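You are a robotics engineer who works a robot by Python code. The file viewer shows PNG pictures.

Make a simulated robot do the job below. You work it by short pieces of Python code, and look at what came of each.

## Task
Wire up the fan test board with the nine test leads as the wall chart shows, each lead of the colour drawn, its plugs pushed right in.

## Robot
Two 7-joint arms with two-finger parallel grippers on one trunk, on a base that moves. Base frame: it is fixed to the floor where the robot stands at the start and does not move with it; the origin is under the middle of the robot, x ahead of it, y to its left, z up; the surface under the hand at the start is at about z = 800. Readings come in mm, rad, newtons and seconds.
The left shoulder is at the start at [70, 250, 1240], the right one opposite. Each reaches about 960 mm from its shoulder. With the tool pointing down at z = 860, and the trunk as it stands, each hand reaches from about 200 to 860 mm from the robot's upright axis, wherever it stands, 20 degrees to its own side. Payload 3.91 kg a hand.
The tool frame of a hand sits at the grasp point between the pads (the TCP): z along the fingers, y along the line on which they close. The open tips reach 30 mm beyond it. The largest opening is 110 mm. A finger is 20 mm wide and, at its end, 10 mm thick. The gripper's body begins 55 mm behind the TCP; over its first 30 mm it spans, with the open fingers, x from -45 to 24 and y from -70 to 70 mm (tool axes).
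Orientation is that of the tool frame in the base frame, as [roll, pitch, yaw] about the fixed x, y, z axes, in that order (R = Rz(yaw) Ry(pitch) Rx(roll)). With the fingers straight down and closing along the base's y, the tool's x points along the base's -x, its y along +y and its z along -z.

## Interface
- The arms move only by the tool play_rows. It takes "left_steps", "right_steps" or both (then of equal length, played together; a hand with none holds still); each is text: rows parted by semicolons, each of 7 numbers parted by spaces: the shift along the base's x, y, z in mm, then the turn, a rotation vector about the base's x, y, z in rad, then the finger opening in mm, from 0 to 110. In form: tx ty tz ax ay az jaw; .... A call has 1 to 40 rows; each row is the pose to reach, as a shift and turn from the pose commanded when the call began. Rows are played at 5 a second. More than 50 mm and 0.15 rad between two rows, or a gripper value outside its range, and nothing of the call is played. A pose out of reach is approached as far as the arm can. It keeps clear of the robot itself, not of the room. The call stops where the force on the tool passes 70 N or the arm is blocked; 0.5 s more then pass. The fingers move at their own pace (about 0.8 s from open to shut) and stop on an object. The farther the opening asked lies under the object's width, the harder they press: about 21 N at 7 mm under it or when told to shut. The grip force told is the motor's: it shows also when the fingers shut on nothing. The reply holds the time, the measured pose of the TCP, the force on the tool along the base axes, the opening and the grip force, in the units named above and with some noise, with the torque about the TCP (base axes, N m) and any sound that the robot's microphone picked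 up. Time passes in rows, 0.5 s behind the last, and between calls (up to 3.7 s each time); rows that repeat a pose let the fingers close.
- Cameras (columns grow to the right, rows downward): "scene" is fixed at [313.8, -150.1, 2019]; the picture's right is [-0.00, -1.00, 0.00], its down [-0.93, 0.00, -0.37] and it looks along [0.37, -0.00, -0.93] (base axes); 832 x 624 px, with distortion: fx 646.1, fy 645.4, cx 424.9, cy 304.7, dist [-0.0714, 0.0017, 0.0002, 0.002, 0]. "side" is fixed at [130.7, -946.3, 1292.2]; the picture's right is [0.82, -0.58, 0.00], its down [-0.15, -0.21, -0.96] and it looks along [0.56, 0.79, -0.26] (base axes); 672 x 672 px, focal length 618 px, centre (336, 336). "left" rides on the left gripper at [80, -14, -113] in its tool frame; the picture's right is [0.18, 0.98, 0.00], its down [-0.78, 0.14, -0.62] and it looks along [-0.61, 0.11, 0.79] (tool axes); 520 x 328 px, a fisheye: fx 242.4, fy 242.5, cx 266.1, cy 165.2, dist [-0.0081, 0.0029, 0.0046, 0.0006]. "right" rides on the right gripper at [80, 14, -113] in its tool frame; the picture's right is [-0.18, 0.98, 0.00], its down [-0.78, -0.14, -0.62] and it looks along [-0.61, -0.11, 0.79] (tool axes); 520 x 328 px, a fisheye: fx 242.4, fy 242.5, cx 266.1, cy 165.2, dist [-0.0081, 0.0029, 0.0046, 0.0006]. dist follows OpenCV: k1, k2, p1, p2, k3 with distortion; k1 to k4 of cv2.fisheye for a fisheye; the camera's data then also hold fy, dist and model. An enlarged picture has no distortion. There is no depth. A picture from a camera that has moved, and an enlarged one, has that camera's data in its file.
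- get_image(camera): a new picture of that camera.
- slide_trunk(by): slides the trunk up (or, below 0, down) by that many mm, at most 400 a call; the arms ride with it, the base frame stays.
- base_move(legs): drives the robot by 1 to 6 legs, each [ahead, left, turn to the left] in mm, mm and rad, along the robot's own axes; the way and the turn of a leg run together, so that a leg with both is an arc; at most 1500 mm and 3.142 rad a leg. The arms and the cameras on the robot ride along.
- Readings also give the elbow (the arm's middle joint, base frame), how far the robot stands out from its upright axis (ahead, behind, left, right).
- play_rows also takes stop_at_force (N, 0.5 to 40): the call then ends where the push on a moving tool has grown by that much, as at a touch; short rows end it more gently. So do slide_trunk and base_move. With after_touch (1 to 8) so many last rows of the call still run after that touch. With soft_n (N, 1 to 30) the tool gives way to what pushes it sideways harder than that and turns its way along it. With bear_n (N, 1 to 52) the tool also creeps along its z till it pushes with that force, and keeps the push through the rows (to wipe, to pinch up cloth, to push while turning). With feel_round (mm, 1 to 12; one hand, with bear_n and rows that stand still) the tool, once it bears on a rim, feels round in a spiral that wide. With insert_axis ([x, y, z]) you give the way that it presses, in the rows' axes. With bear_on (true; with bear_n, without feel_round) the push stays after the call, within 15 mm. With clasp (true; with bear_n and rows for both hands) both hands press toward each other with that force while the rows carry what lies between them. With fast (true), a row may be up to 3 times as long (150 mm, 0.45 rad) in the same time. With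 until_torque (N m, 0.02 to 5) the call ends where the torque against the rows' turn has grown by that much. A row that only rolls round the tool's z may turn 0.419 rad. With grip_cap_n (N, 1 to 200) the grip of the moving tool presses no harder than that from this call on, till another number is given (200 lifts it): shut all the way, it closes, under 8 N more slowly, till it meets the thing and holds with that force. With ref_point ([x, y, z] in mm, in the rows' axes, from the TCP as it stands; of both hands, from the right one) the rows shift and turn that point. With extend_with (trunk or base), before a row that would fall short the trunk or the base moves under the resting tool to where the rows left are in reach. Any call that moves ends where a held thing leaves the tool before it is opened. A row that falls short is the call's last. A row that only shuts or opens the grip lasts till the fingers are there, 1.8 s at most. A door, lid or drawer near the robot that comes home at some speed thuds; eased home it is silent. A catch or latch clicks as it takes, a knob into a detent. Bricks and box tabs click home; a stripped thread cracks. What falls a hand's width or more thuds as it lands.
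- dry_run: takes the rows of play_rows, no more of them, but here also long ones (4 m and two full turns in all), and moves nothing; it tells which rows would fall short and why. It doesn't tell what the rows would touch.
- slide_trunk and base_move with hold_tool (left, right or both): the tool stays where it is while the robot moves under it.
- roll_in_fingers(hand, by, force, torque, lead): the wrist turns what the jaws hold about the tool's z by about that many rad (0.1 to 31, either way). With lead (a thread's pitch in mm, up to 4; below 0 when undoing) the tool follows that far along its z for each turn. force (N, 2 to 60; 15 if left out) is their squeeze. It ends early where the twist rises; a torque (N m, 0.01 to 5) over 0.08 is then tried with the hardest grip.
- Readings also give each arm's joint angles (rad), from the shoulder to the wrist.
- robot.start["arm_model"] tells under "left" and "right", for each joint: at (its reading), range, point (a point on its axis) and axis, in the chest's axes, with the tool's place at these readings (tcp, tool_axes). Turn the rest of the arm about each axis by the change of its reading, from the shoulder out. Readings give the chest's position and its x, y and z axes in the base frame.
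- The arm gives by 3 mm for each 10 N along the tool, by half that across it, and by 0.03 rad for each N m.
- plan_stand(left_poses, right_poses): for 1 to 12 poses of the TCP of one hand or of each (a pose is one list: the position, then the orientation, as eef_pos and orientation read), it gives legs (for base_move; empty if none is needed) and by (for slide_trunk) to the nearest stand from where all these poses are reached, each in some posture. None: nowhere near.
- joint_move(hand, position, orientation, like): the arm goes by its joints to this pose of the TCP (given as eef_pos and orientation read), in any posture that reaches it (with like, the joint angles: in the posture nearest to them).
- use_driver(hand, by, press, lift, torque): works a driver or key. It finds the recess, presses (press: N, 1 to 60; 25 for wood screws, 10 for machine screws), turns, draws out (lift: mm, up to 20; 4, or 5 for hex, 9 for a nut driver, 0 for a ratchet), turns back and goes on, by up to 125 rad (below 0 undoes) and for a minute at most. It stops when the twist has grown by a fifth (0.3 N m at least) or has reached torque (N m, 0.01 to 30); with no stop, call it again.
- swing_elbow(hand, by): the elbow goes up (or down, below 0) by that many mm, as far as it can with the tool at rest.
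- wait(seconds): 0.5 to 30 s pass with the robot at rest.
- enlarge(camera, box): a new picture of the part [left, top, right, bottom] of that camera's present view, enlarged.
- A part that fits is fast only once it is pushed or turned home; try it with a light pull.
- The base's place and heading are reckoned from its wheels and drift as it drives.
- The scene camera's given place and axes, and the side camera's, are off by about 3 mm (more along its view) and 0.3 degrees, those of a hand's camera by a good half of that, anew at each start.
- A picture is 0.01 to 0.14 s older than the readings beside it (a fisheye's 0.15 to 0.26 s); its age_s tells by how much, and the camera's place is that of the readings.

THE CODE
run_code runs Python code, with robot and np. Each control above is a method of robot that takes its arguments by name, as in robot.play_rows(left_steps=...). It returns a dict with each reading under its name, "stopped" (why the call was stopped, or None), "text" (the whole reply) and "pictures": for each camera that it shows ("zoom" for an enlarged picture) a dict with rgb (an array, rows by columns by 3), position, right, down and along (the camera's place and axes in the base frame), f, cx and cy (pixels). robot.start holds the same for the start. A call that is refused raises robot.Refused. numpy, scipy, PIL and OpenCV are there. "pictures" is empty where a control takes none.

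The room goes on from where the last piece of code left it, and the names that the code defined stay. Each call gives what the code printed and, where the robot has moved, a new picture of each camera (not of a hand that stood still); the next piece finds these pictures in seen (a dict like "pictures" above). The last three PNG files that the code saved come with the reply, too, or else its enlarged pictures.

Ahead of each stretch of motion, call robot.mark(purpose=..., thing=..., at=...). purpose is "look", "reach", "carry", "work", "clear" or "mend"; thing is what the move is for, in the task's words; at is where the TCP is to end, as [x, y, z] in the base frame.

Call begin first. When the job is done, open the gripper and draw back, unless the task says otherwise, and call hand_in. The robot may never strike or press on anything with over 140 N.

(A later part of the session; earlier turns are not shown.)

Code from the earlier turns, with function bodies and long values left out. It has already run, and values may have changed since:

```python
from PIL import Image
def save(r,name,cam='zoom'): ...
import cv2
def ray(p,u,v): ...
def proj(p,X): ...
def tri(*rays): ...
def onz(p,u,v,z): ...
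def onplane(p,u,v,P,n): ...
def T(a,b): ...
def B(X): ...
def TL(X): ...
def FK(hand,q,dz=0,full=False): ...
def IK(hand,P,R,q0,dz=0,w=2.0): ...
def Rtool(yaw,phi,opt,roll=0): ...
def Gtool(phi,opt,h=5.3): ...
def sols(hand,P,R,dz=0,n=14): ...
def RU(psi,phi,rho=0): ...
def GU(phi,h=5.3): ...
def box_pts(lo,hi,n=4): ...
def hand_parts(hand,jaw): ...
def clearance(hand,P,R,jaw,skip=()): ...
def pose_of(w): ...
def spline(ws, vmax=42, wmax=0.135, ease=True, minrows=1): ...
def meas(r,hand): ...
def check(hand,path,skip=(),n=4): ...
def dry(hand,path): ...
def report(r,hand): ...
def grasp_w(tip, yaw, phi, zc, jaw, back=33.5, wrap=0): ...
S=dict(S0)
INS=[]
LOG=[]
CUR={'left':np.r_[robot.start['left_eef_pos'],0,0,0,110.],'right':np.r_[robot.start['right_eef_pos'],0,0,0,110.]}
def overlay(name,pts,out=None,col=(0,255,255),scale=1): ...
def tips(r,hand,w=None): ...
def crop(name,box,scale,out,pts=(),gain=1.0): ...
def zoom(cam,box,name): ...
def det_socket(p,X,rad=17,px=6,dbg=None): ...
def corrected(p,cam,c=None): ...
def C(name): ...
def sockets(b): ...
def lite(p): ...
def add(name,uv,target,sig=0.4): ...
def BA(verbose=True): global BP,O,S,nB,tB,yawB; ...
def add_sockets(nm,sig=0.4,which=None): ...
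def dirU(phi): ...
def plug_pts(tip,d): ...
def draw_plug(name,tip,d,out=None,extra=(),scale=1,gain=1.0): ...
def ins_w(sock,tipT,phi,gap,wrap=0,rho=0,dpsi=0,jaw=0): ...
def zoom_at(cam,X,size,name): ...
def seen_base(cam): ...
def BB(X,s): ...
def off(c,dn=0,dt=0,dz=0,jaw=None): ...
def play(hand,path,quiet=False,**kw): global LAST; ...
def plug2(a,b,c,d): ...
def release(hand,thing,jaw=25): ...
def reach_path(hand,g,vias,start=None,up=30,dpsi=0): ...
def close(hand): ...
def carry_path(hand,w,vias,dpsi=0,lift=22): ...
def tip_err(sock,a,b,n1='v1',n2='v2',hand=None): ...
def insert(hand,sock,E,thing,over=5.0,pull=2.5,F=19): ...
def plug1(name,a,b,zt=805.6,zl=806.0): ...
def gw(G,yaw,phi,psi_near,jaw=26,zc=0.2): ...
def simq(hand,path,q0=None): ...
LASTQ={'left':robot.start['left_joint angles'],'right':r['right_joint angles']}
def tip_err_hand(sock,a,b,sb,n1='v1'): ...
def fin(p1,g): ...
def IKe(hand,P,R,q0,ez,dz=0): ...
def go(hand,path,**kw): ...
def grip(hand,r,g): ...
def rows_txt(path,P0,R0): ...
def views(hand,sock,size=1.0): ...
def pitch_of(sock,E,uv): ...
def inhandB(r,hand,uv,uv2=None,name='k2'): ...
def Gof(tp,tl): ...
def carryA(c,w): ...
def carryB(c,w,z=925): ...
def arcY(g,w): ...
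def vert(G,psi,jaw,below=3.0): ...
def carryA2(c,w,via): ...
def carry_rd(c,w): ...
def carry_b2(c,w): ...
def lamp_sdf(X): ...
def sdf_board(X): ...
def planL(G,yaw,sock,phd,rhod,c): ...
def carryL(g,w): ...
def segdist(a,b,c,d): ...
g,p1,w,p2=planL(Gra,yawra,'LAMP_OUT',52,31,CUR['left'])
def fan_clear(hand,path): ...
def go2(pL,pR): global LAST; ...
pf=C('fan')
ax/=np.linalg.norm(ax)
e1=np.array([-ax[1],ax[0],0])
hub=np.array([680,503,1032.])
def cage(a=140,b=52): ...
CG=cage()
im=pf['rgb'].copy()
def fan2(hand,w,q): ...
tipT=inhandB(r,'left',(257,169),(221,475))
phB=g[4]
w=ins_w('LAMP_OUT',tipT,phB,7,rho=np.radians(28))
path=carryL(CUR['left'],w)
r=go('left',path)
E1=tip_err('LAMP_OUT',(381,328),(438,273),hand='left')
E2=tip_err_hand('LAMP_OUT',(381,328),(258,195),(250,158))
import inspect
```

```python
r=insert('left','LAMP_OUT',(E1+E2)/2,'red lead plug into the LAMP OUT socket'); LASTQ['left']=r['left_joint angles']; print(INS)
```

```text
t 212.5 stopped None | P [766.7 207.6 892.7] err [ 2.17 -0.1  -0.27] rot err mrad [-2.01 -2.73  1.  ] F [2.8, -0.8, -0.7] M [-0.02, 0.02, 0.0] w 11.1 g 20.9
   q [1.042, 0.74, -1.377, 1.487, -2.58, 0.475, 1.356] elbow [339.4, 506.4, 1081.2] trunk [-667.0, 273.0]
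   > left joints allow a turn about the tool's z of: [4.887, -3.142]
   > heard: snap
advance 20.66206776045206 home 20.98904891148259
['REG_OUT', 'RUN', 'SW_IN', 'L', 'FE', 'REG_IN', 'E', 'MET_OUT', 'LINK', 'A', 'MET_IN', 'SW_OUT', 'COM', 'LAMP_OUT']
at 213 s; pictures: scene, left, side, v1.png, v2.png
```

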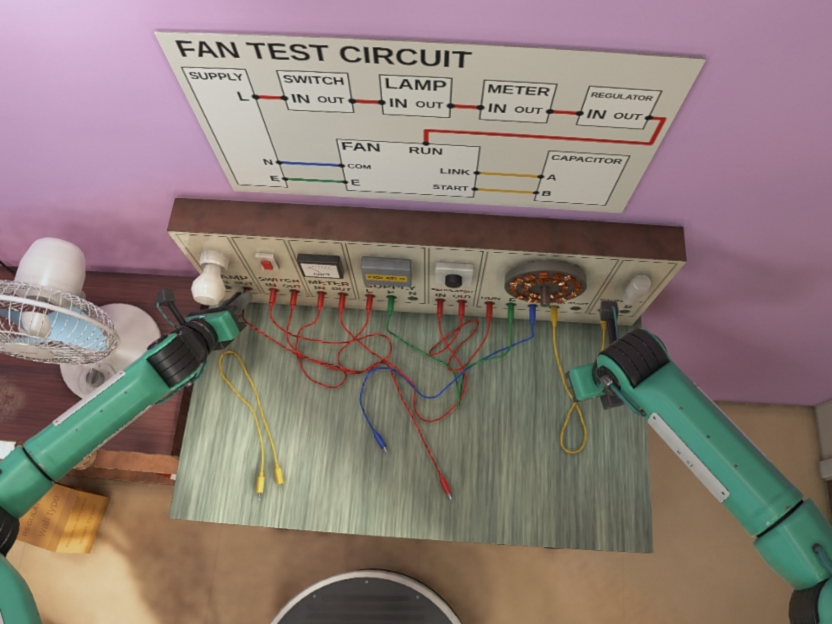

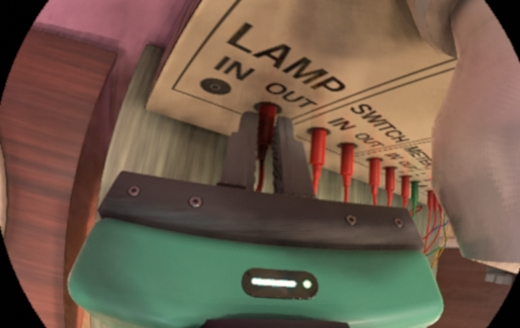

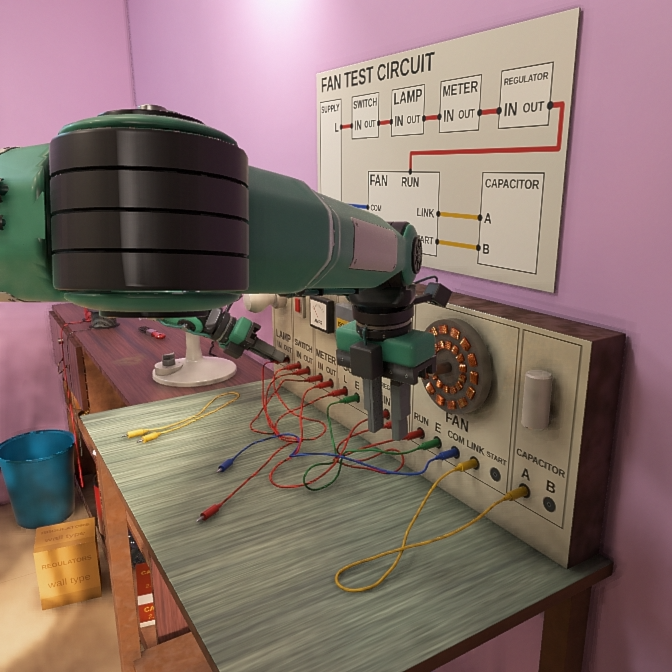

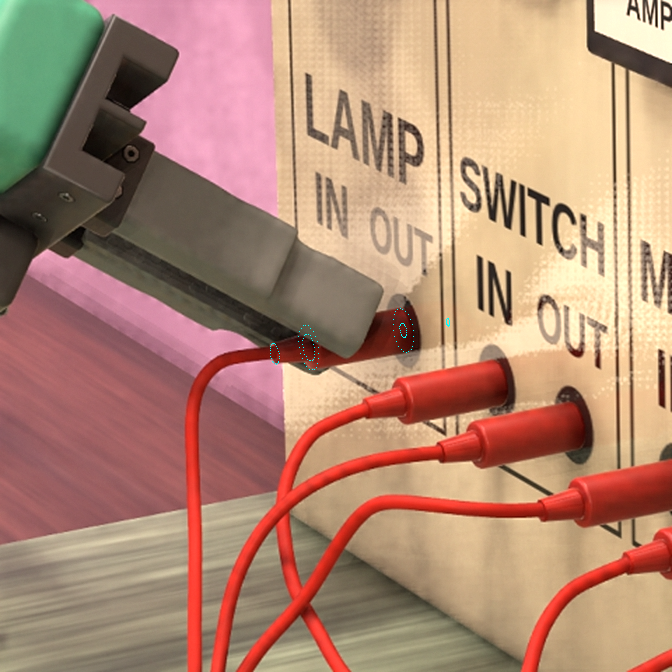

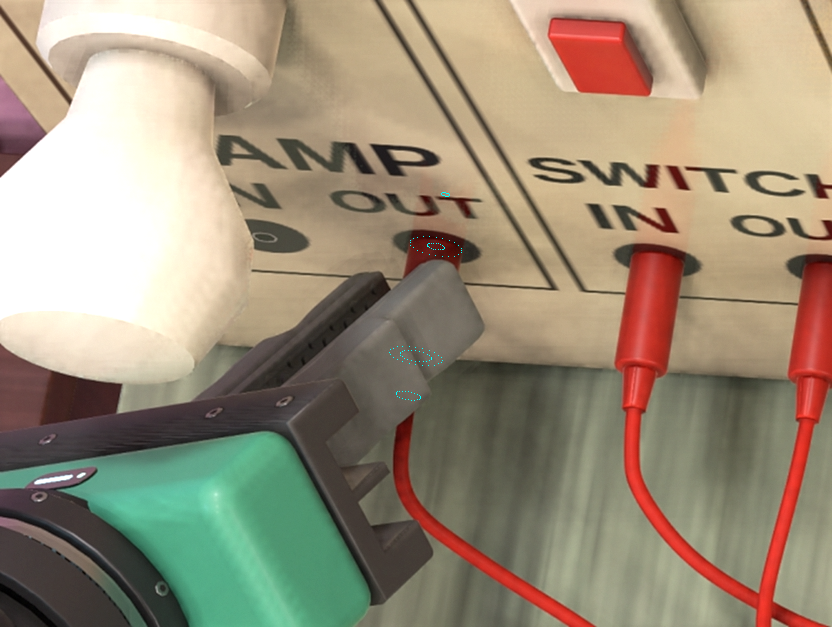

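```python
zoom('scene',[340,400,480,505],'a1'); zoom('side',[180,430,280,530],'a2'); zoom('scene',[200,290,540,545],'a3')
print(CUR, {k:np.round(v,1) for k,v in S.items()})
```

```text
{'left': array([764.53, 207.7 , 892.97,   3.08,  -0.91,   0.49,   0.  ]), 'right': array([ 575. , -420. , 1010. ,   -2.9,   -0.1,    0. ,   25. ])} {'LAMP_IN': array([807.9, 235.6, 874.3]), 'LAMP_OUT': array([805.1, 194.7, 874.3]), 'SW_IN': array([801.7, 142.1, 874.3]), 'SW_OUT': array([799. , 101.2, 874.3]), 'MET_IN': array([795.5,  48.6, 874.3]), 'MET_OUT': array([792.8,   7.7, 874.3]), 'L': array([789.3, -45. , 874.3]), 'E': array([786.6, -85.9, 874.3]), 'N': array([ 783.9, -126.7,  874.3]), 'REG_IN': array([ 780.4, -179.4,  874.3]), 'REG_OUT': array([ 777.7, -220.3,  874.3]), 'RUN': array([ 774.2, -272.9,  874.3]), 'FE': array([ 771.5, -313.8,  874.3]), 'COM': array([ 768.8, -354.7,  874.3]), 'LINK': array([ 766.1, -395.6,  874.3]), 'START': array([ 763.4, -436.5,  874.3]), 'A': array([ 759.9, -489.1,  874.3]), 'B': array([ 757.2, -530. ,  874.3])}
at 213 s; pictures: a1.png, a2.png, a3.png
```

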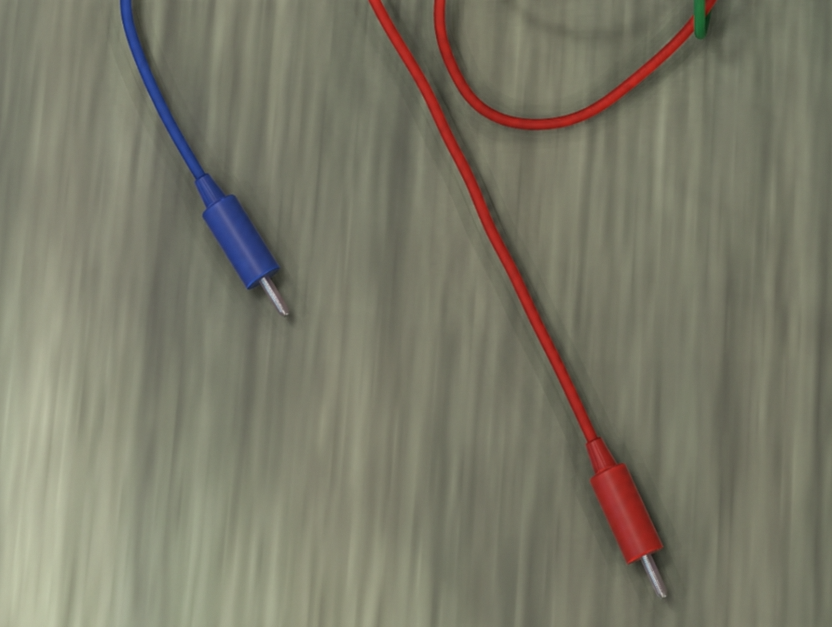

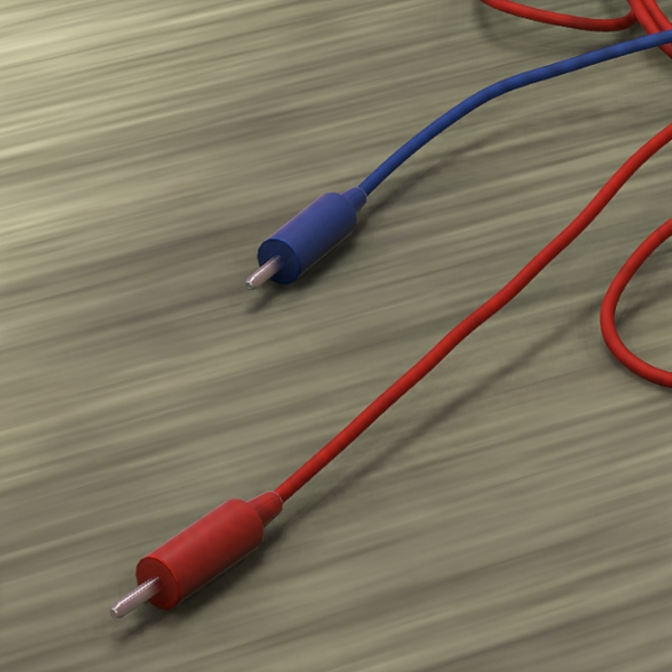

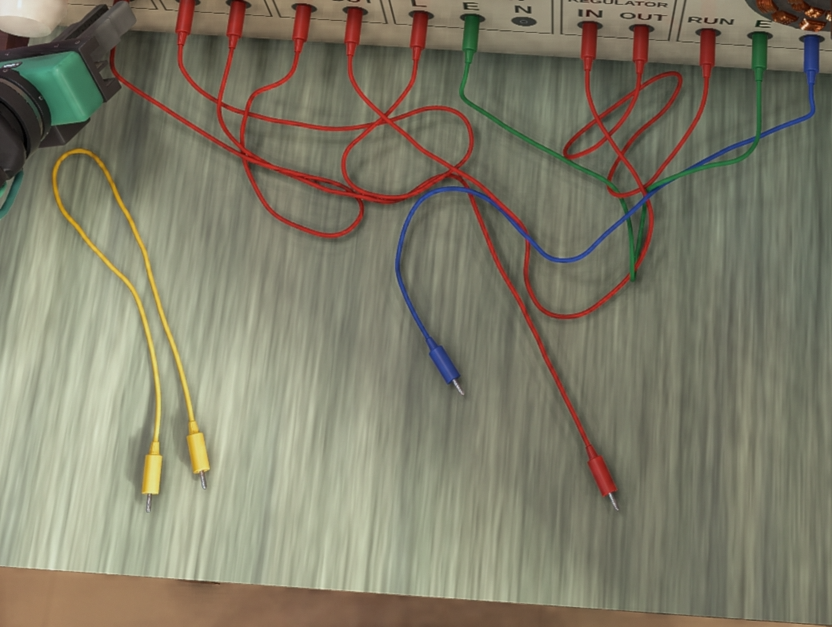

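```python
tpb,tlb,yb=plug2(('a1',287,315),('a2',248,286),('a1',201,176),('a2',362,191))
tpr,tlr,yr=plug2(('a1',665,597),('a2',113,612),('a1',593,439),('a2',277,498))
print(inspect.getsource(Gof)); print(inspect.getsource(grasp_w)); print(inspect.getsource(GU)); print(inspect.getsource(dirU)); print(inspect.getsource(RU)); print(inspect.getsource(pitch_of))
print(LASTQ)
for l in LOG[-12:]: print(l[:200].replace('\n',' | '))
```

```text
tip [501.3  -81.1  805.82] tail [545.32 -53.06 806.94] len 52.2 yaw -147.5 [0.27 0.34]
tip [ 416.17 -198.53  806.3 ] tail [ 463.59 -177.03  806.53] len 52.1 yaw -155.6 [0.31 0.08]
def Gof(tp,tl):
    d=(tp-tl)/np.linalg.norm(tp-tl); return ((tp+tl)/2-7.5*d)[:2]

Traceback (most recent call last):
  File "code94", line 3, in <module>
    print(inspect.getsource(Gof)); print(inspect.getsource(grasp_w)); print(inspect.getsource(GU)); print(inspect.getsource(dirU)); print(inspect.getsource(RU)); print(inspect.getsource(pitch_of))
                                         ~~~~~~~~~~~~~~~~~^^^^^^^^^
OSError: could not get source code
at 213 s; pictures: none, as the robot has not moved
```

```python
Gb=Gof(tpb,tlb); phi=np.radians(41)
g=gw(Gb,yb,phi,-2.5); c=CUR['right'].copy(); print('g',g)
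pR=fin(spline([c,np.r_[560,-270,985,-2.78,0.25,0,26],g+[4,-14,65,-0.03,-0.08,0,0],g+[0,0,17,0,0,0,0]]),g)
cl=off(CUR['left'],1.5,0,0,25)
wL=np.r_[500,230,1010,1.3,-0.35,0,25]
pL=spline([cl,off(cl,-24,0,9),off(cl,-62,-3,26)+[0,0,0,-0.08,0.06,-0.05,0],np.r_[600,215,975,2.35,-0.45,0.15,25],wL])
print(len(pR),len(pL))
print(check('left',pL,skip=('LAMP_OUT',)))
qs=simq('left',pL); print([fan2('left',w,q[:7]) for w,q in zip(pL,qs)]); print(np.round(qs[::3],2))
tipT=GU(phi,5.3)+34*dirU(phi)+[0,-0.4,0]; w=ins_w('N',tipT,phi,7.5); print('w',w)
g0=g.copy(); g0[6]=0; p2=carryA(g0,w)
qs=simq('right',np.vstack([pR,p2])); print(np.round(qs[::2],2))
print(check('right',p2))
print(robot.start['arm_model']['right'] if False else [j['range'] for j in robot.start['arm_model']['right']['joints']] if 'joints' in robot.start['arm_model']['right'] else robot.start['arm_model']['right'].keys())
```

```text
g [539.86 -56.53 829.4   -2.57   0.72   0.    26.  ]
16 19
clear: [(4.9, 'fing', 'plug LAMP_OUT', 0), (23.4, 'fing', 'face', 0), (24.7, 'body', 'lamp', 0), (26.8, 'cam', 'lamp', 0)]
None
[(47, 62), (58, 53), (63, 57), (63, 58), (63, 57), (64, 59), (67, 63), (72, 68), (79, 70), (86, 74), (94, 79), (102, 85), (109, 91), (115, 99), (120, 107), (125, 115), (128, 123), (130, 129), (131, 132)]
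[[ 1.02  0.75 -1.37  1.51 -2.6   0.48  1.37  0.03]
 [ 1.2   0.9  -1.55  1.74 -2.2   0.55  1.    0.26]
 [ 1.35  0.94 -1.61  1.78 -1.74  0.76  0.43  0.13]
 [ 1.42  0.95 -1.62  1.84 -1.58  0.98  0.05  0.06]
 [ 1.46  0.99 -1.61  1.91 -1.5   1.11 -0.32  0.05]
 [ 1.47  1.02 -1.6   1.97 -1.43  1.21 -0.69  0.05]
 [ 1.48  1.03 -1.6   1.99 -1.38  1.28 -0.94  0.01]]
w [ 730.4  -122.81  898.21   -0.07    0.72    0.      0.  ]
[[ 1.76  1.13 -1.92  1.77 -1.55  1.32  0.37  0.01]
 [ 1.74  0.97 -1.93  1.75 -1.47  1.42  0.45  0.03]
 [ 1.7   0.77 -1.93  1.69 -1.38  1.51  0.51  0.04]
 [ 1.64  0.56 -1.93  1.59 -1.3   1.58  0.55  0.04]
 [ 1.56  0.35 -1.94  1.43 -1.25  1.64  0.55  0.05]
 [ 1.45  0.15 -1.97  1.2  -1.22  1.73  0.48  0.08]
 [ 1.38  0.08 -2.    1.08 -1.23  1.75  0.42  0.02]
 [ 1.36  0.06 -2.01  1.05 -1.24  1.74  0.41  0.01]
 [ 1.38  0.07 -2.    1.07 -1.24  1.75  0.4   0.01]
 [ 1.46  0.08 -2.01  1.16 -1.31  1.76  0.27  0.03]
 [ 1.52  0.11 -2.02  1.26 -1.42  1.71  0.09  0.03]
 [ 1.57  0.15 -2.03  1.36 -1.52  1.63 -0.1   0.03]
 [ 1.61  0.2  -2.04  1.43 -1.62  1.55 -0.32  0.03]
 [ 1.63  0.24 -2.05  1.47 -1.7   1.46 -0.55  0.03]
 [ 1.65  0.25 -2.09  1.51 -1.79  1.39 -0.76  0.03]
 [ 1.68  0.26 -2.15  1.55 -1.92  1.31 -0.91  0.03]
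 [ 1.7   0.28 -2.21  1.6  -2.08  1.2  -1.03  0.03]
 [ 1.71  0.31 -2.27  1.63 -2.26  1.06 -1.13  0.04]
 [ 1.7   0.32 -2.3   1.55 -2.35  0.86 -1.29  0.06]]
clear: [(14.5, 'fing', 'table', 0), (24.6, 'fing', 'plug E', 21), (26.4, 'fing', 'face', 21), (36.1, 'fing', 'plug REG_IN', 20)]
None
dict_keys(['at', 'range', 'point', 'axis', 'slides', 'tcp', 'tool_axes'])
at 213 s; pictures: none, as the robot has not moved
```

```python
rg=np.array(robot.start['arm_model']['right']['range']); print(rg.T)
assert qs[:,5].max()<rg[5][1]-0.03
release('left','red lead plug in the LAMP OUT socket')
robot.mark(purpose='reach',thing='second plug of the blue lead',at=g[:3].tolist())
# right hand starts a few rows later so both end together
n=len(pL)-len(pR); pRR=np.vstack([np.tile(c,(n,1)),pR]) if False else pR
r=go2(pL,pRR)
r=grip('right',r,g)
```

```text
[[-1.15 -0.4  -2.57  0.03 -2.86 -2.01 -3.  ]
 [ 2.97  2.57  2.57  2.51  2.86  2.01  3.  ]]
t 218.2 stopped None | P [ 500.7  232.  1010.8] err [0.7 2.  0.8] rot err mrad [-4.18  3.67  5.7 ] F [0.0, -0.4, -0.6] M [-0.02, -0.01, -0.03] w 25.2 g 0.1
   q [1.569, 1.044, -1.681, 2.011, -1.339, 1.248, -0.927] elbow [289.9, 588.2, 1227.3] trunk [-667.0, 273.0]
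   > left joints allow a turn about the tool's z of: [2.094, -4.014]
   > right joints allow a turn about the tool's z of: [2.793, -3.316]
t 218.2 stopped None | P [540.2 -55.8 829.4] err [ 0.34  0.73 -0.  ] rot err mrad [-5.53  6.45  1.86] F [0.8, 0.3, 0.3] M [0.02, -0.01, 0.0] w 24.9 g 0.2
   q [1.384, 0.075, -2.018, 1.091, -1.218, 1.733, 0.426] elbow [462.1, -261.0, 1149.4] trunk [-667.0, 273.0]
   > left joints allow a turn about the tool's z of: [2.094, -4.014]
   > right joints allow a turn about the tool's z of: [2.793, -3.316]
t 219.0 stopped None | P [540.4 -56.  829.6] err [0.54 0.53 0.2 ] rot err mrad [-7.24  7.74  1.52] F [0.0, -0.5, 2.3] M [-0.01, 0.0, 0.01] w 11.1 g 21.0
   q [1.384, 0.073, -2.018, 1.087, -1.216, 1.735, 0.422] elbow [461.9, -260.8, 1149.2] trunk [-667.0, 273.0]
   > right joints allow a turn about the tool's z of: [2.793, -3.316]
at 219 s; pictures: scene, right, left, side, k2.png
```

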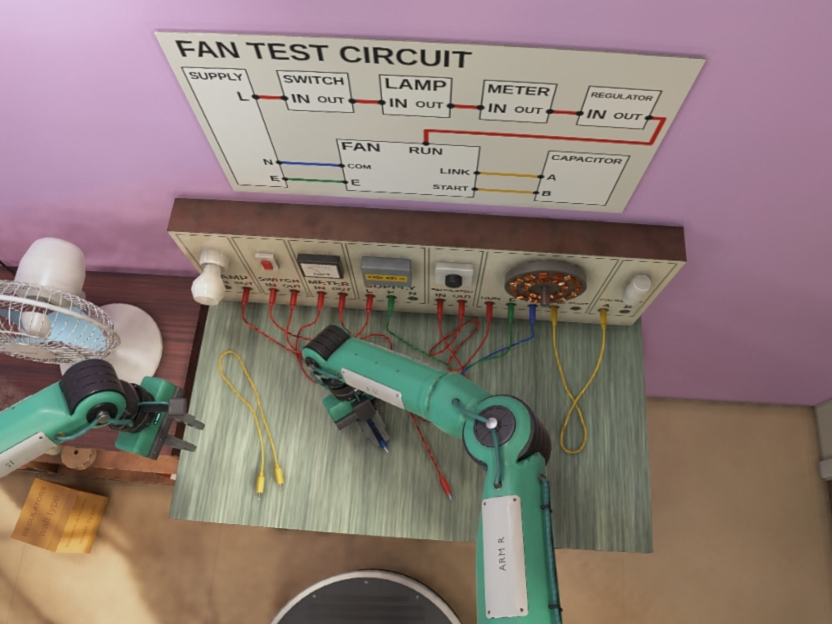

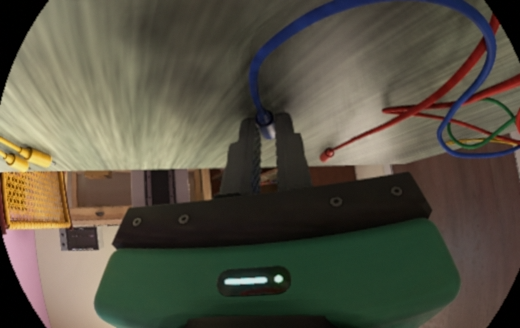

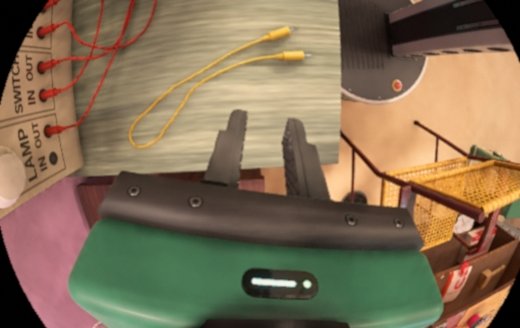

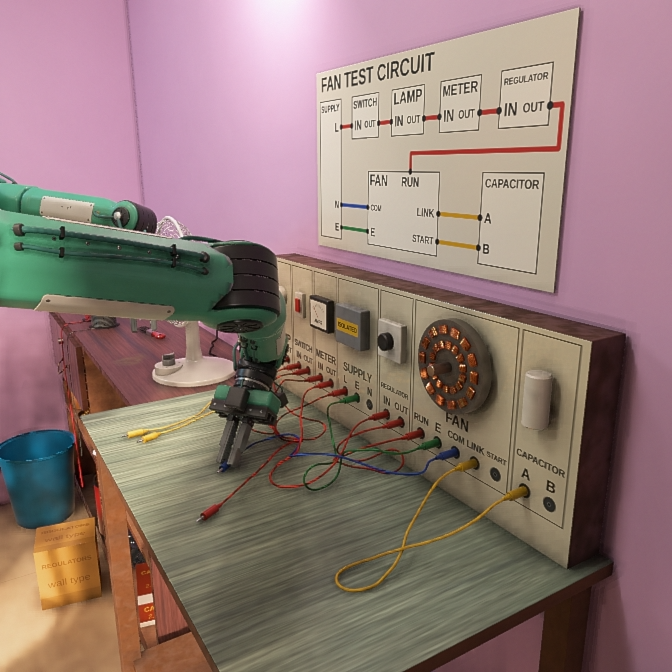

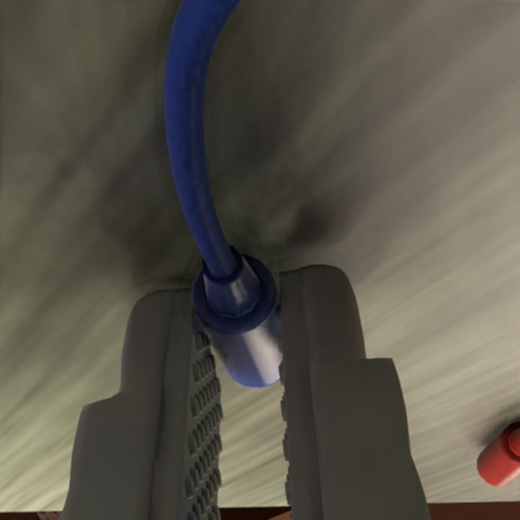

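```python
p2=carryA(CUR['right'].copy(),w)
robot.mark(purpose='carry',thing='blue lead plug to the SUPPLY N socket',at=w[:3].tolist())
r=go('right',p2); views('right','N')
```

```text
t 224.0 stopped None | P [ 730.3 -121.9  898.1] err [-0.1   0.91 -0.11] rot err mrad [ 0.75 -6.48 -4.52] F [-1.0, -0.1, 0.0] M [0.01, 0.0, 0.0] w 11.2 g 20.8
   q [1.662, 0.367, -2.224, 1.546, -2.375, 0.878, -1.37] elbow [451.0, -381.0, 1253.8] trunk [-667.0, 273.0]
   > right joints allow a turn about the tool's z of: [5.236, -1.92]
at 224 s; pictures: scene, right, side, v1.png, v2.png, v3.png
```

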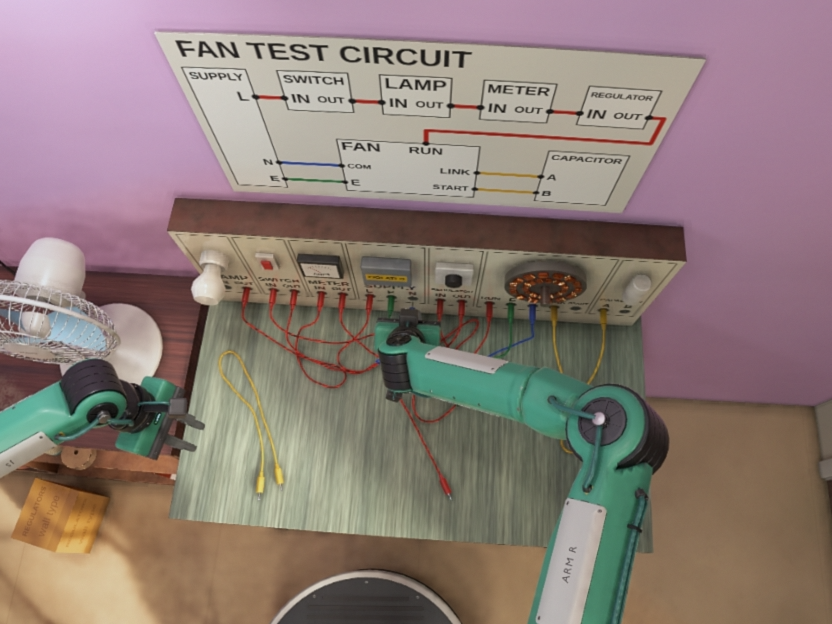

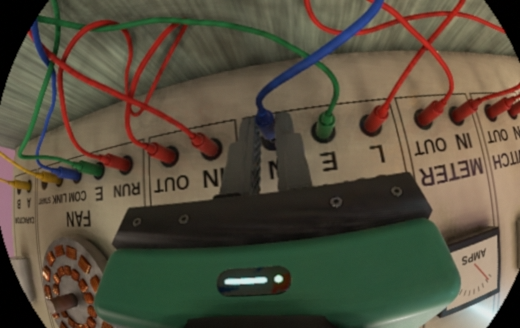

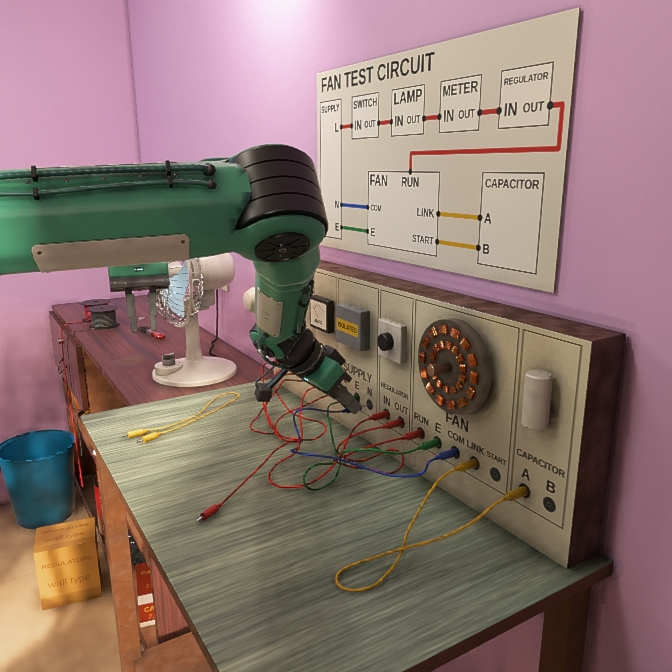

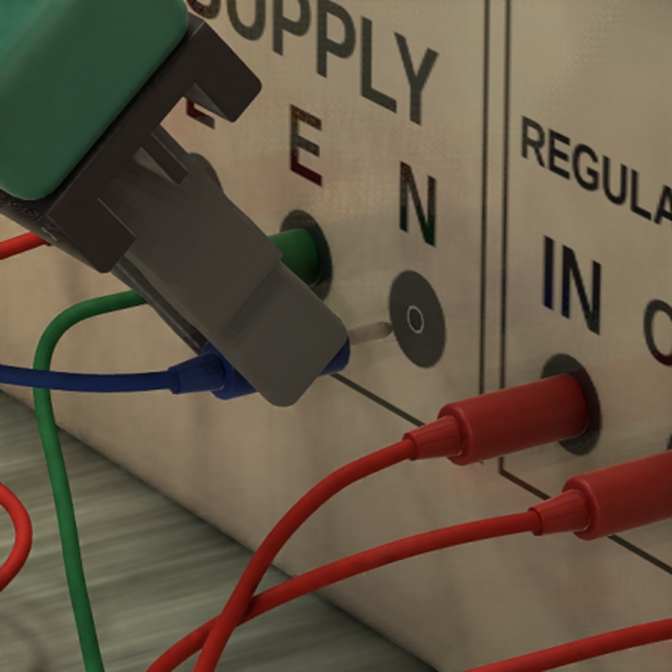

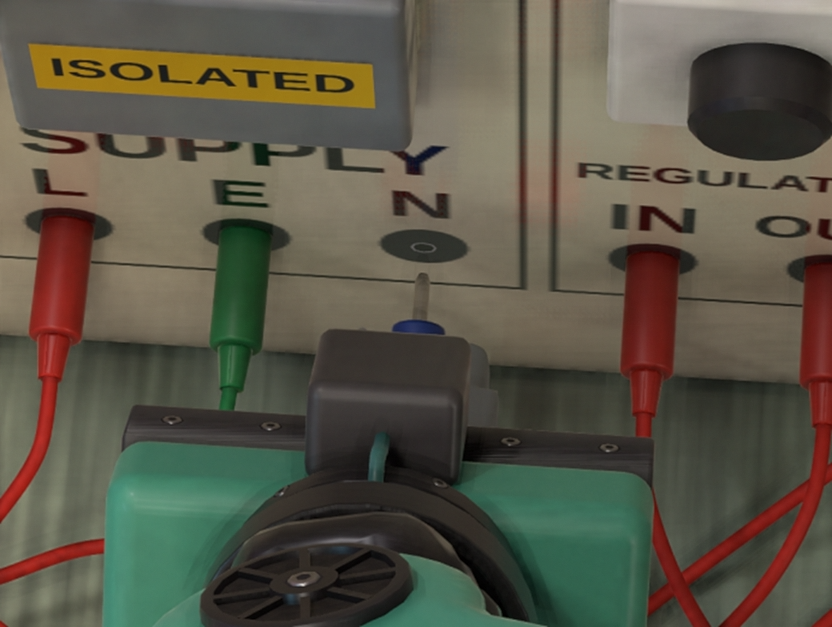

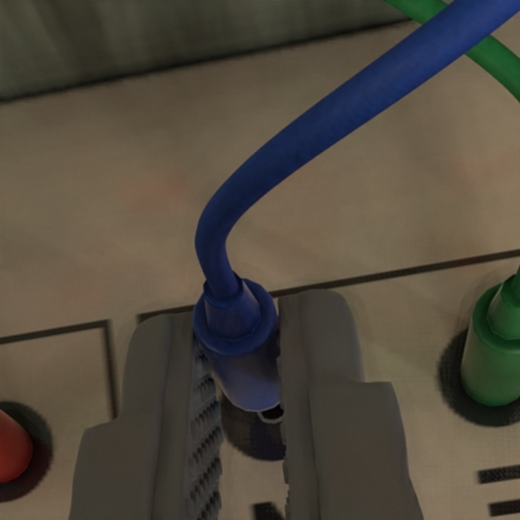

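```python
E=tip_err('N',(391,328),(423,273),hand='right')
assert abs(E[1])<3 and abs(E[2])<3 and -11<E[0]<-4
r=insert('right','N',E,'blue lead plug into the SUPPLY N socket'); LASTQ['right']=r['right_joint angles']; print(INS)
```

```text
tip vs socket (n,t,z) [-6.6  -0.47 -0.41] res 0.02
 tip in commanded tool [-19.54  -0.87  49.2 ] assumed [-19.14  -0.4   48.31]
t 226.9 stopped None | P [ 749.8 -123.5  898.1] err [ 1.3   0.03 -0.52] rot err mrad [ 1.31 -9.52 -0.86] F [1.4, 0.2, 0.0] M [0.03, -0.01, 0.04] w 11.2 g 21.2
   q [1.653, 0.351, -2.218, 1.477, -2.339, 0.843, -1.421] elbow [453.7, -371.3, 1249.3] trunk [-667.0, 273.0]
   > right joints allow a turn about the tool's z of: [5.236, -1.745]
   > heard: snap
advance 19.401067586075925 home 20.604806852796926
['REG_OUT', 'RUN', 'SW_IN', 'L', 'FE', 'REG_IN', 'E', 'MET_OUT', 'LINK', 'A', 'MET_IN', 'SW_OUT', 'COM', 'LAMP_OUT', 'N']
at 227 s; pictures: scene, right, side, v1.png, v2.png
```

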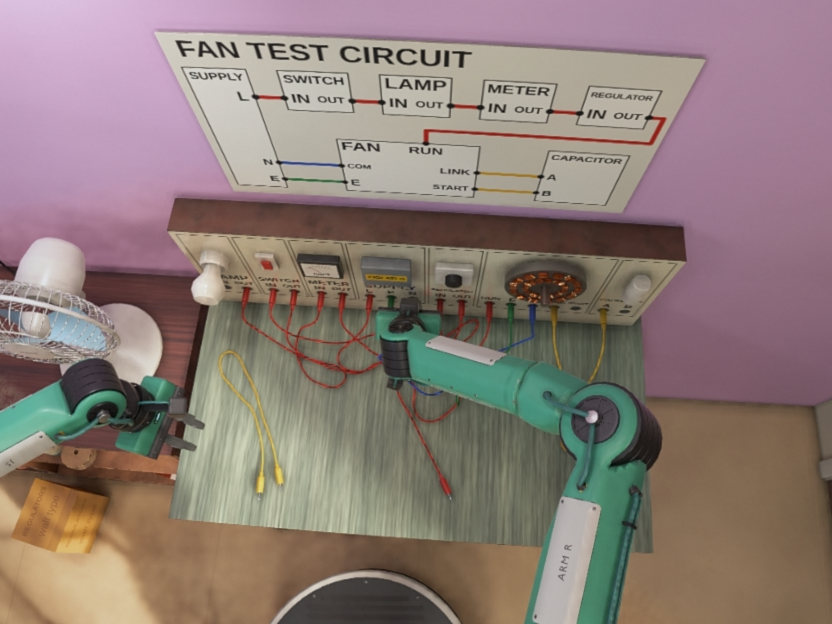

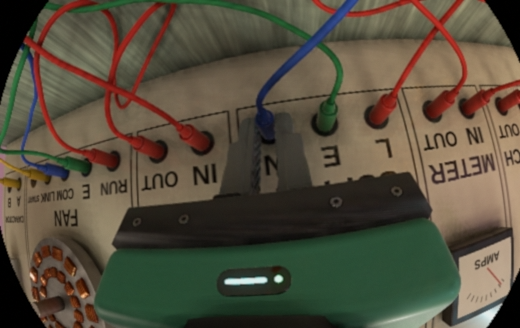

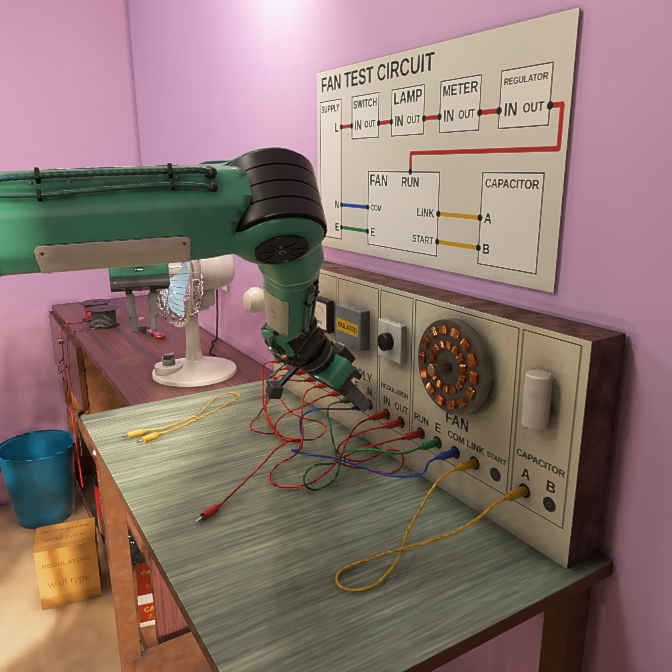

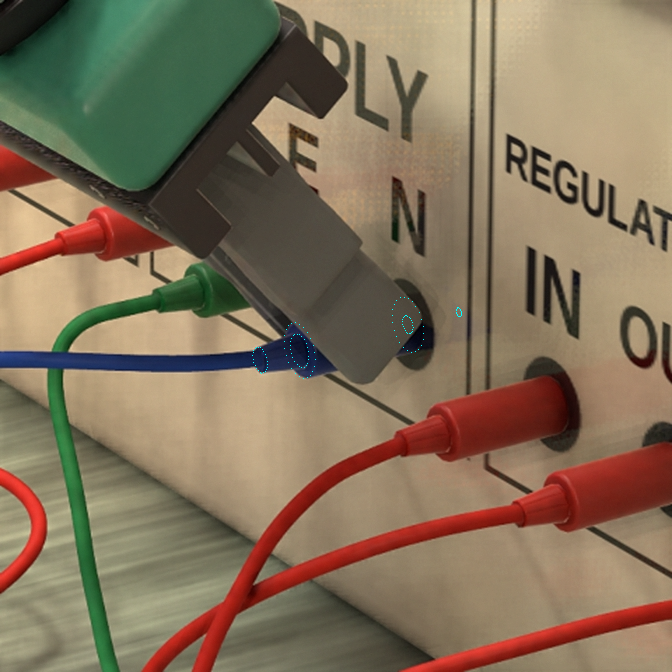

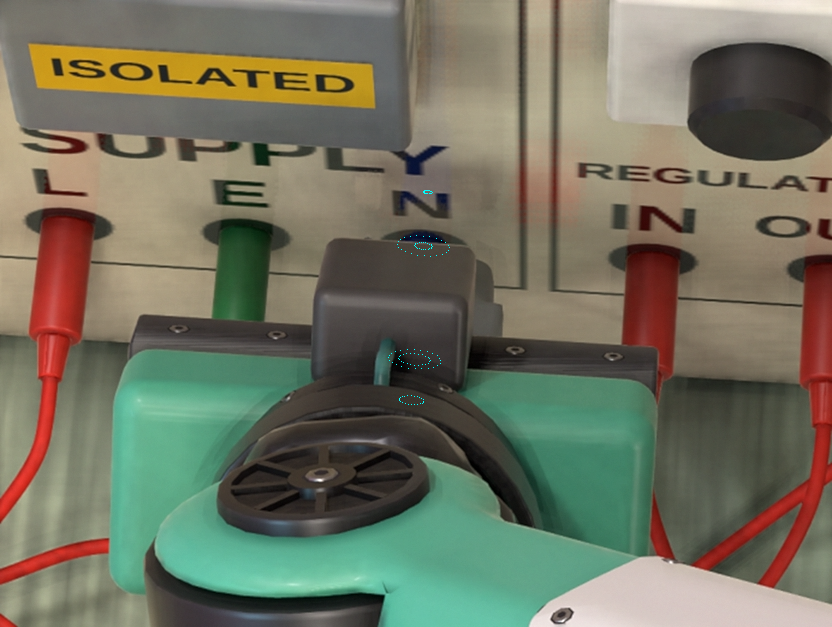

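```python
zoom('scene',[340,400,480,505],'a1'); zoom('side',[180,430,280,530],'a2')
Gr=Gof(tpr,tlr); cL=CUR['left'].copy()
ph_=-np.radians(53); g=gw(Gr,yr,ph_,0,jaw=25); print('g',g)
pL=fin(spline([cL,np.r_[480,30,965,0.85,-0.55,0,25],g+[8,14,62,0.03,0.08,0,0],g+[0,0,17,0,0,0,0]]),g)
tT=GU(ph_,5.3)+35*dirU(ph_); w=ins_w('LAMP_IN',tT,ph_,7,rho=np.radians(14)); print('w',w)
g0=g.copy(); g0[6]=0; p2=carryL(g0,w)
qs=simq('left',np.vstack([pL,p2])); print(np.round(qs[::3],2)); print([fan2('left',w_,q[:7]) for w_,q in zip(p2,qs[len(pL):])])
check('left',pL); check('left',p2)
cr=off(CUR['right'],1.5,0,0,25)
pR=spline([cr,off(cr,-30,0,24),np.r_[650,-240,985,-1.0,0.35,0,25],np.r_[575,-420,1010,-2.3,0.1,0,25]])
print(len(pL),len(pR)); check('right',pR,skip=('N',)); print(np.round(simq('right',pR)[::3],2))
```

```text
g [ 463.05 -177.28  826.24    0.43   -0.93    0.     25.  ]
w [748.37 244.59 894.43   3.08  -0.93   0.24   0.  ]
[[ 1.55  1.   -1.69  1.99 -1.35  1.23 -0.95  0.01]
 [ 1.48  0.77 -1.67  1.93 -1.3   1.19 -1.04  0.03]
 [ 1.38  0.49 -1.65  1.74 -1.22  1.19 -1.23  0.06]
 [ 1.27  0.18 -1.61  1.4  -1.11  1.3  -1.48  0.09]
 [ 1.12 -0.08 -1.6   0.98 -1.03  1.45 -1.78  0.08]
 [ 1.08 -0.11 -1.61  0.9  -1.04  1.45 -1.84  0.01]
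 [ 1.13 -0.04 -1.59  1.05 -1.03  1.38 -1.7   0.1 ]
 [ 1.3   0.09 -1.66  1.37 -1.22  1.13 -1.21  0.11]
 [ 1.46  0.13 -1.75  1.51 -1.4   1.04 -0.7   0.09]
 [ 1.51  0.27 -1.8   1.63 -1.53  0.95 -0.28  0.08]
 [ 1.54  0.46 -1.84  1.74 -1.65  0.9   0.1   0.07]
 [ 1.55  0.63 -1.85  1.77 -1.73  0.88  0.4   0.05]
 [ 1.46  0.82 -1.82  1.79 -1.96  0.7   0.7   0.12]
 [ 1.21  0.91 -1.62  1.74 -2.48  0.57  1.16  0.22]
 [ 1.1   0.79 -1.49  1.54 -2.72  0.6   1.37  0.01]]
[(233, 467), (215, 455), (195, 442), (183, 434), (176, 430), (174, 429), (176, 429), (177, 428), (175, 420), (172, 399), (168, 371), (167, 342), (165, 312), (163, 283), (159, 253), (152, 220), (142, 189), (128, 158), (114, 131), (99, 108), (86, 84), (75, 63), (67, 50), (59, 44), (50, 50), (45, 54)]
clear: [(0.2, 'fing', 'table', 16), (30.0, 'box', 'table', 16), (38.6, 'body', 'table', 16), (64.3, 'flange', 'table', 16)]
clear: [(14.6, 'fing', 'table', 0), (24.1, 'fing', 'plug LAMP_OUT', 25), (30.0, 'fing', 'face', 25), (32.5, 'body', 'lamp', 25)]
17 21
clear: [(5.6, 'fing', 'plug N', 0), (11.4, 'fing', 'plug E', 0), (17.9, 'fing', 'face', 0), (26.0, 'fing', 'plug REG_IN', 0)]
[[ 1.65  0.35 -2.22  1.49 -2.33  0.85 -1.42  0.  ]
 [ 1.76  0.42 -2.19  1.67 -2.14  1.06 -1.33  0.03]
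 [ 1.79  0.49 -2.14  1.65 -1.89  1.22 -1.22  0.02]
 [ 1.8   0.59 -2.1   1.64 -1.71  1.32 -1.05  0.02]
 [ 1.82  0.71 -2.09  1.65 -1.59  1.37 -0.82  0.02]
 [ 1.85  0.85 -2.09  1.67 -1.51  1.39 -0.58  0.03]
 [ 1.87  1.   -2.1   1.68 -1.47  1.39 -0.33  0.03]]
at 227 s; pictures: a1.png, a2.png
```

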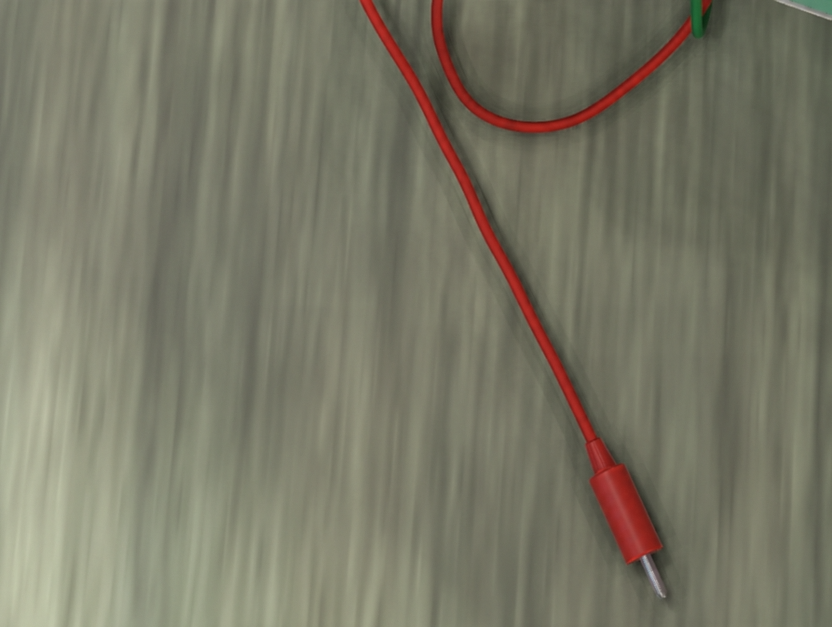

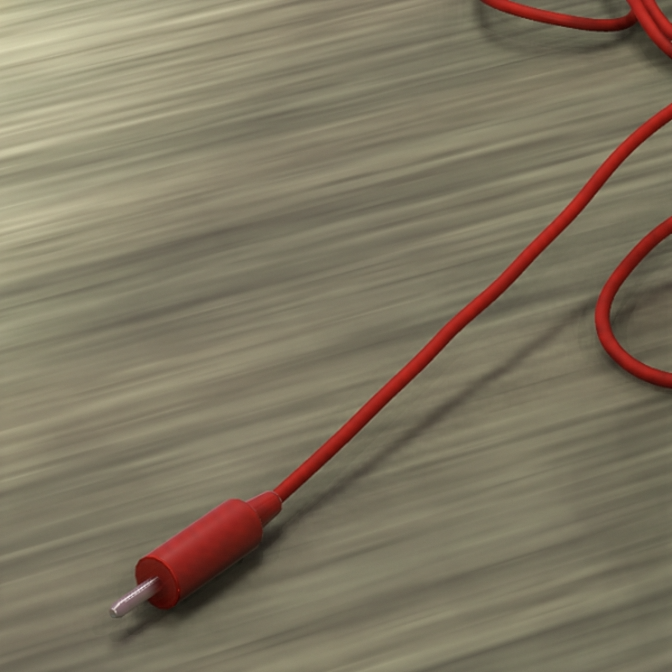

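```python
zoom('side',[235,375,385,505],'a2'); zoom('scene',[270,310,480,467],'a3')
```

```text
at 227 s; pictures: a2.png, a3.png
```

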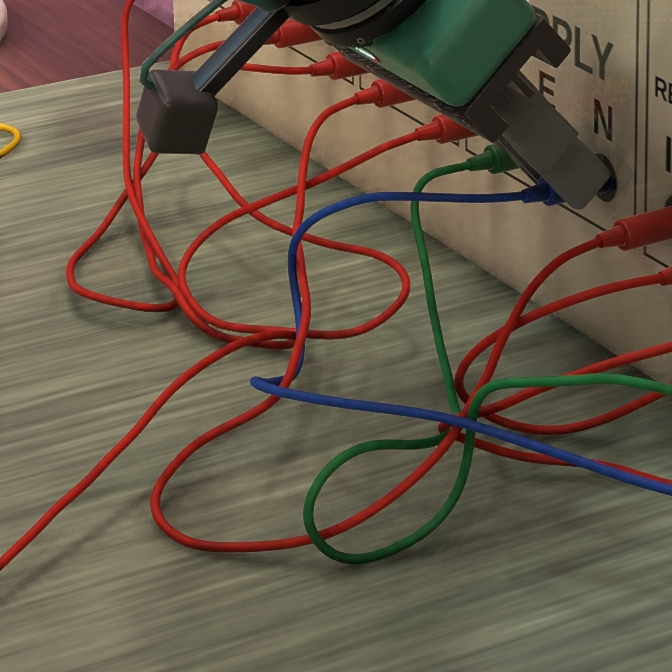

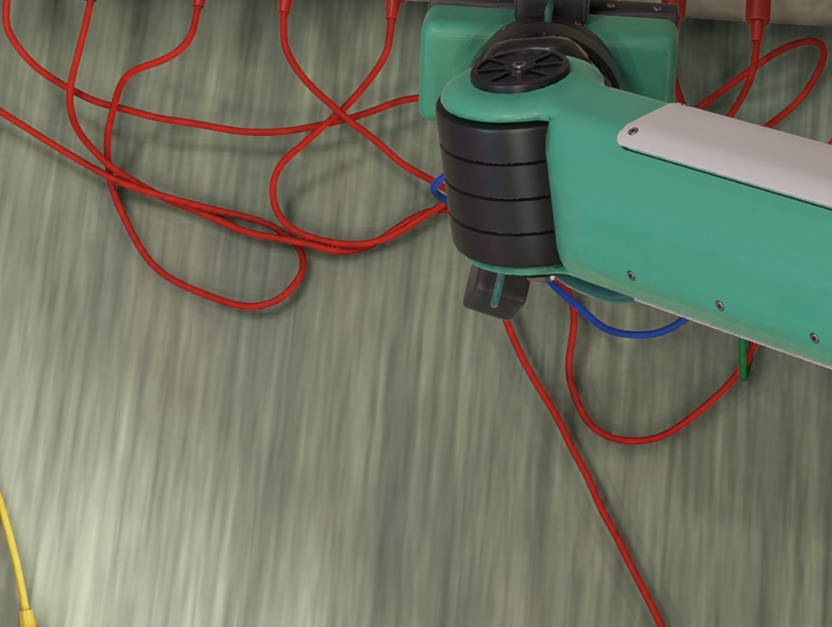

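```python
pL=fin(spline([cL,np.r_[480,30,965,0.85,-0.55,0,25],g+[8,14,62,0.03,0.08,0,0],g+[0,0,17,0,0,0,0]],vmax=33),g); print(len(pL),len(pR))
# distance between the two arms along the joint paths
n=max(len(pL),len(pR)); pad=lambda p:np.vstack([p]+[p[-1]]*(n-len(p)))
qL=simq('left',pad(pL)); qR=simq('right',pad(pR)); s=np.linspace(0,1,12)[:,None]
def armpts(h,w_,q):
    P,R,pts=FK(h,q,full=True); P2,R2=pose_of(w_)
    return np.vstack([pts[3]+s*(pts[5]-pts[3]),pts[5]+s*(P2-pts[5])])
dm=[np.linalg.norm(armpts('left',a,qa[:7])[:,None]-armpts('right',b,qb[:7])[None],axis=2).min() for a,b,qa,qb in zip(pad(pL),pad(pR),qL,qR)]
print(np.round(dm)); assert min(dm)>200
release('right','blue lead plug in the SUPPLY N socket')
robot.mark(purpose='reach',thing='second plug of the red lead from SWITCH OUT',at=g[:3].tolist())
r=go2(pL,pR)
r=grip('left',r,g)
```

```text
20 21
[355. 332. 311. 295. 282. 270. 261. 253. 245. 236. 229. 221. 213. 207. 213. 230. 250. 270. 288. 300. 305.]
t 232.7 stopped None | P [ 462.  -177.   825.5] err [-1.05  0.28 -0.74] rot err mrad [ 0.75 -0.78  2.42] F [-0.5, -0.3, -0.5] M [0.02, 0.01, -0.02] w 25.2 g 0.0
   q [1.093, -0.084, -1.62, 0.956, -1.035, 1.436, -1.812] elbow [423.0, 198.7, 1048.7] trunk [-667.0, 273.0]
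   > left joints allow a turn about the tool's z of: [1.222, -5.236]
   > right joints allow a turn about the tool's z of: [3.316, -2.618]
t 232.7 stopped None | P [ 576.2 -419.  1010. ] err [1.2 1.  0. ] rot err mrad [-7.11  5.55  2.47] F [-0.2, 0.0, -0.9] M [-0.03, 0.02, 0.0] w 25.1 g 0.2
   q [1.878, 1.051, -2.068, 1.702, -1.477, 1.431, -0.239] elbow [277.4, -588.5, 1286.6] trunk [-667.0, 273.0]
   > left joints allow a turn about the tool's z of: [1.222, -5.236]
   > right joints allow a turn about the tool's z of: [3.316, -2.618]
t 233.5 stopped None | P [ 462.2 -177.   825.5] err [-0.85  0.28 -0.74] rot err mrad [2.65 2.28 0.43] F [0.1, -0.7, 0.4] M [-0.02, -0.01, 0.05] w 11.1 g 21.1
   q [1.093, -0.084, -1.62, 0.955, -1.035, 1.436, -1.812] elbow [421.9, 196.3, 1051.9] trunk [-667.0, 273.0]
   > left joints allow a turn about the tool's z of: [1.222, -5.236]
at 234 s; pictures: scene, right, left, side, k2.png
```

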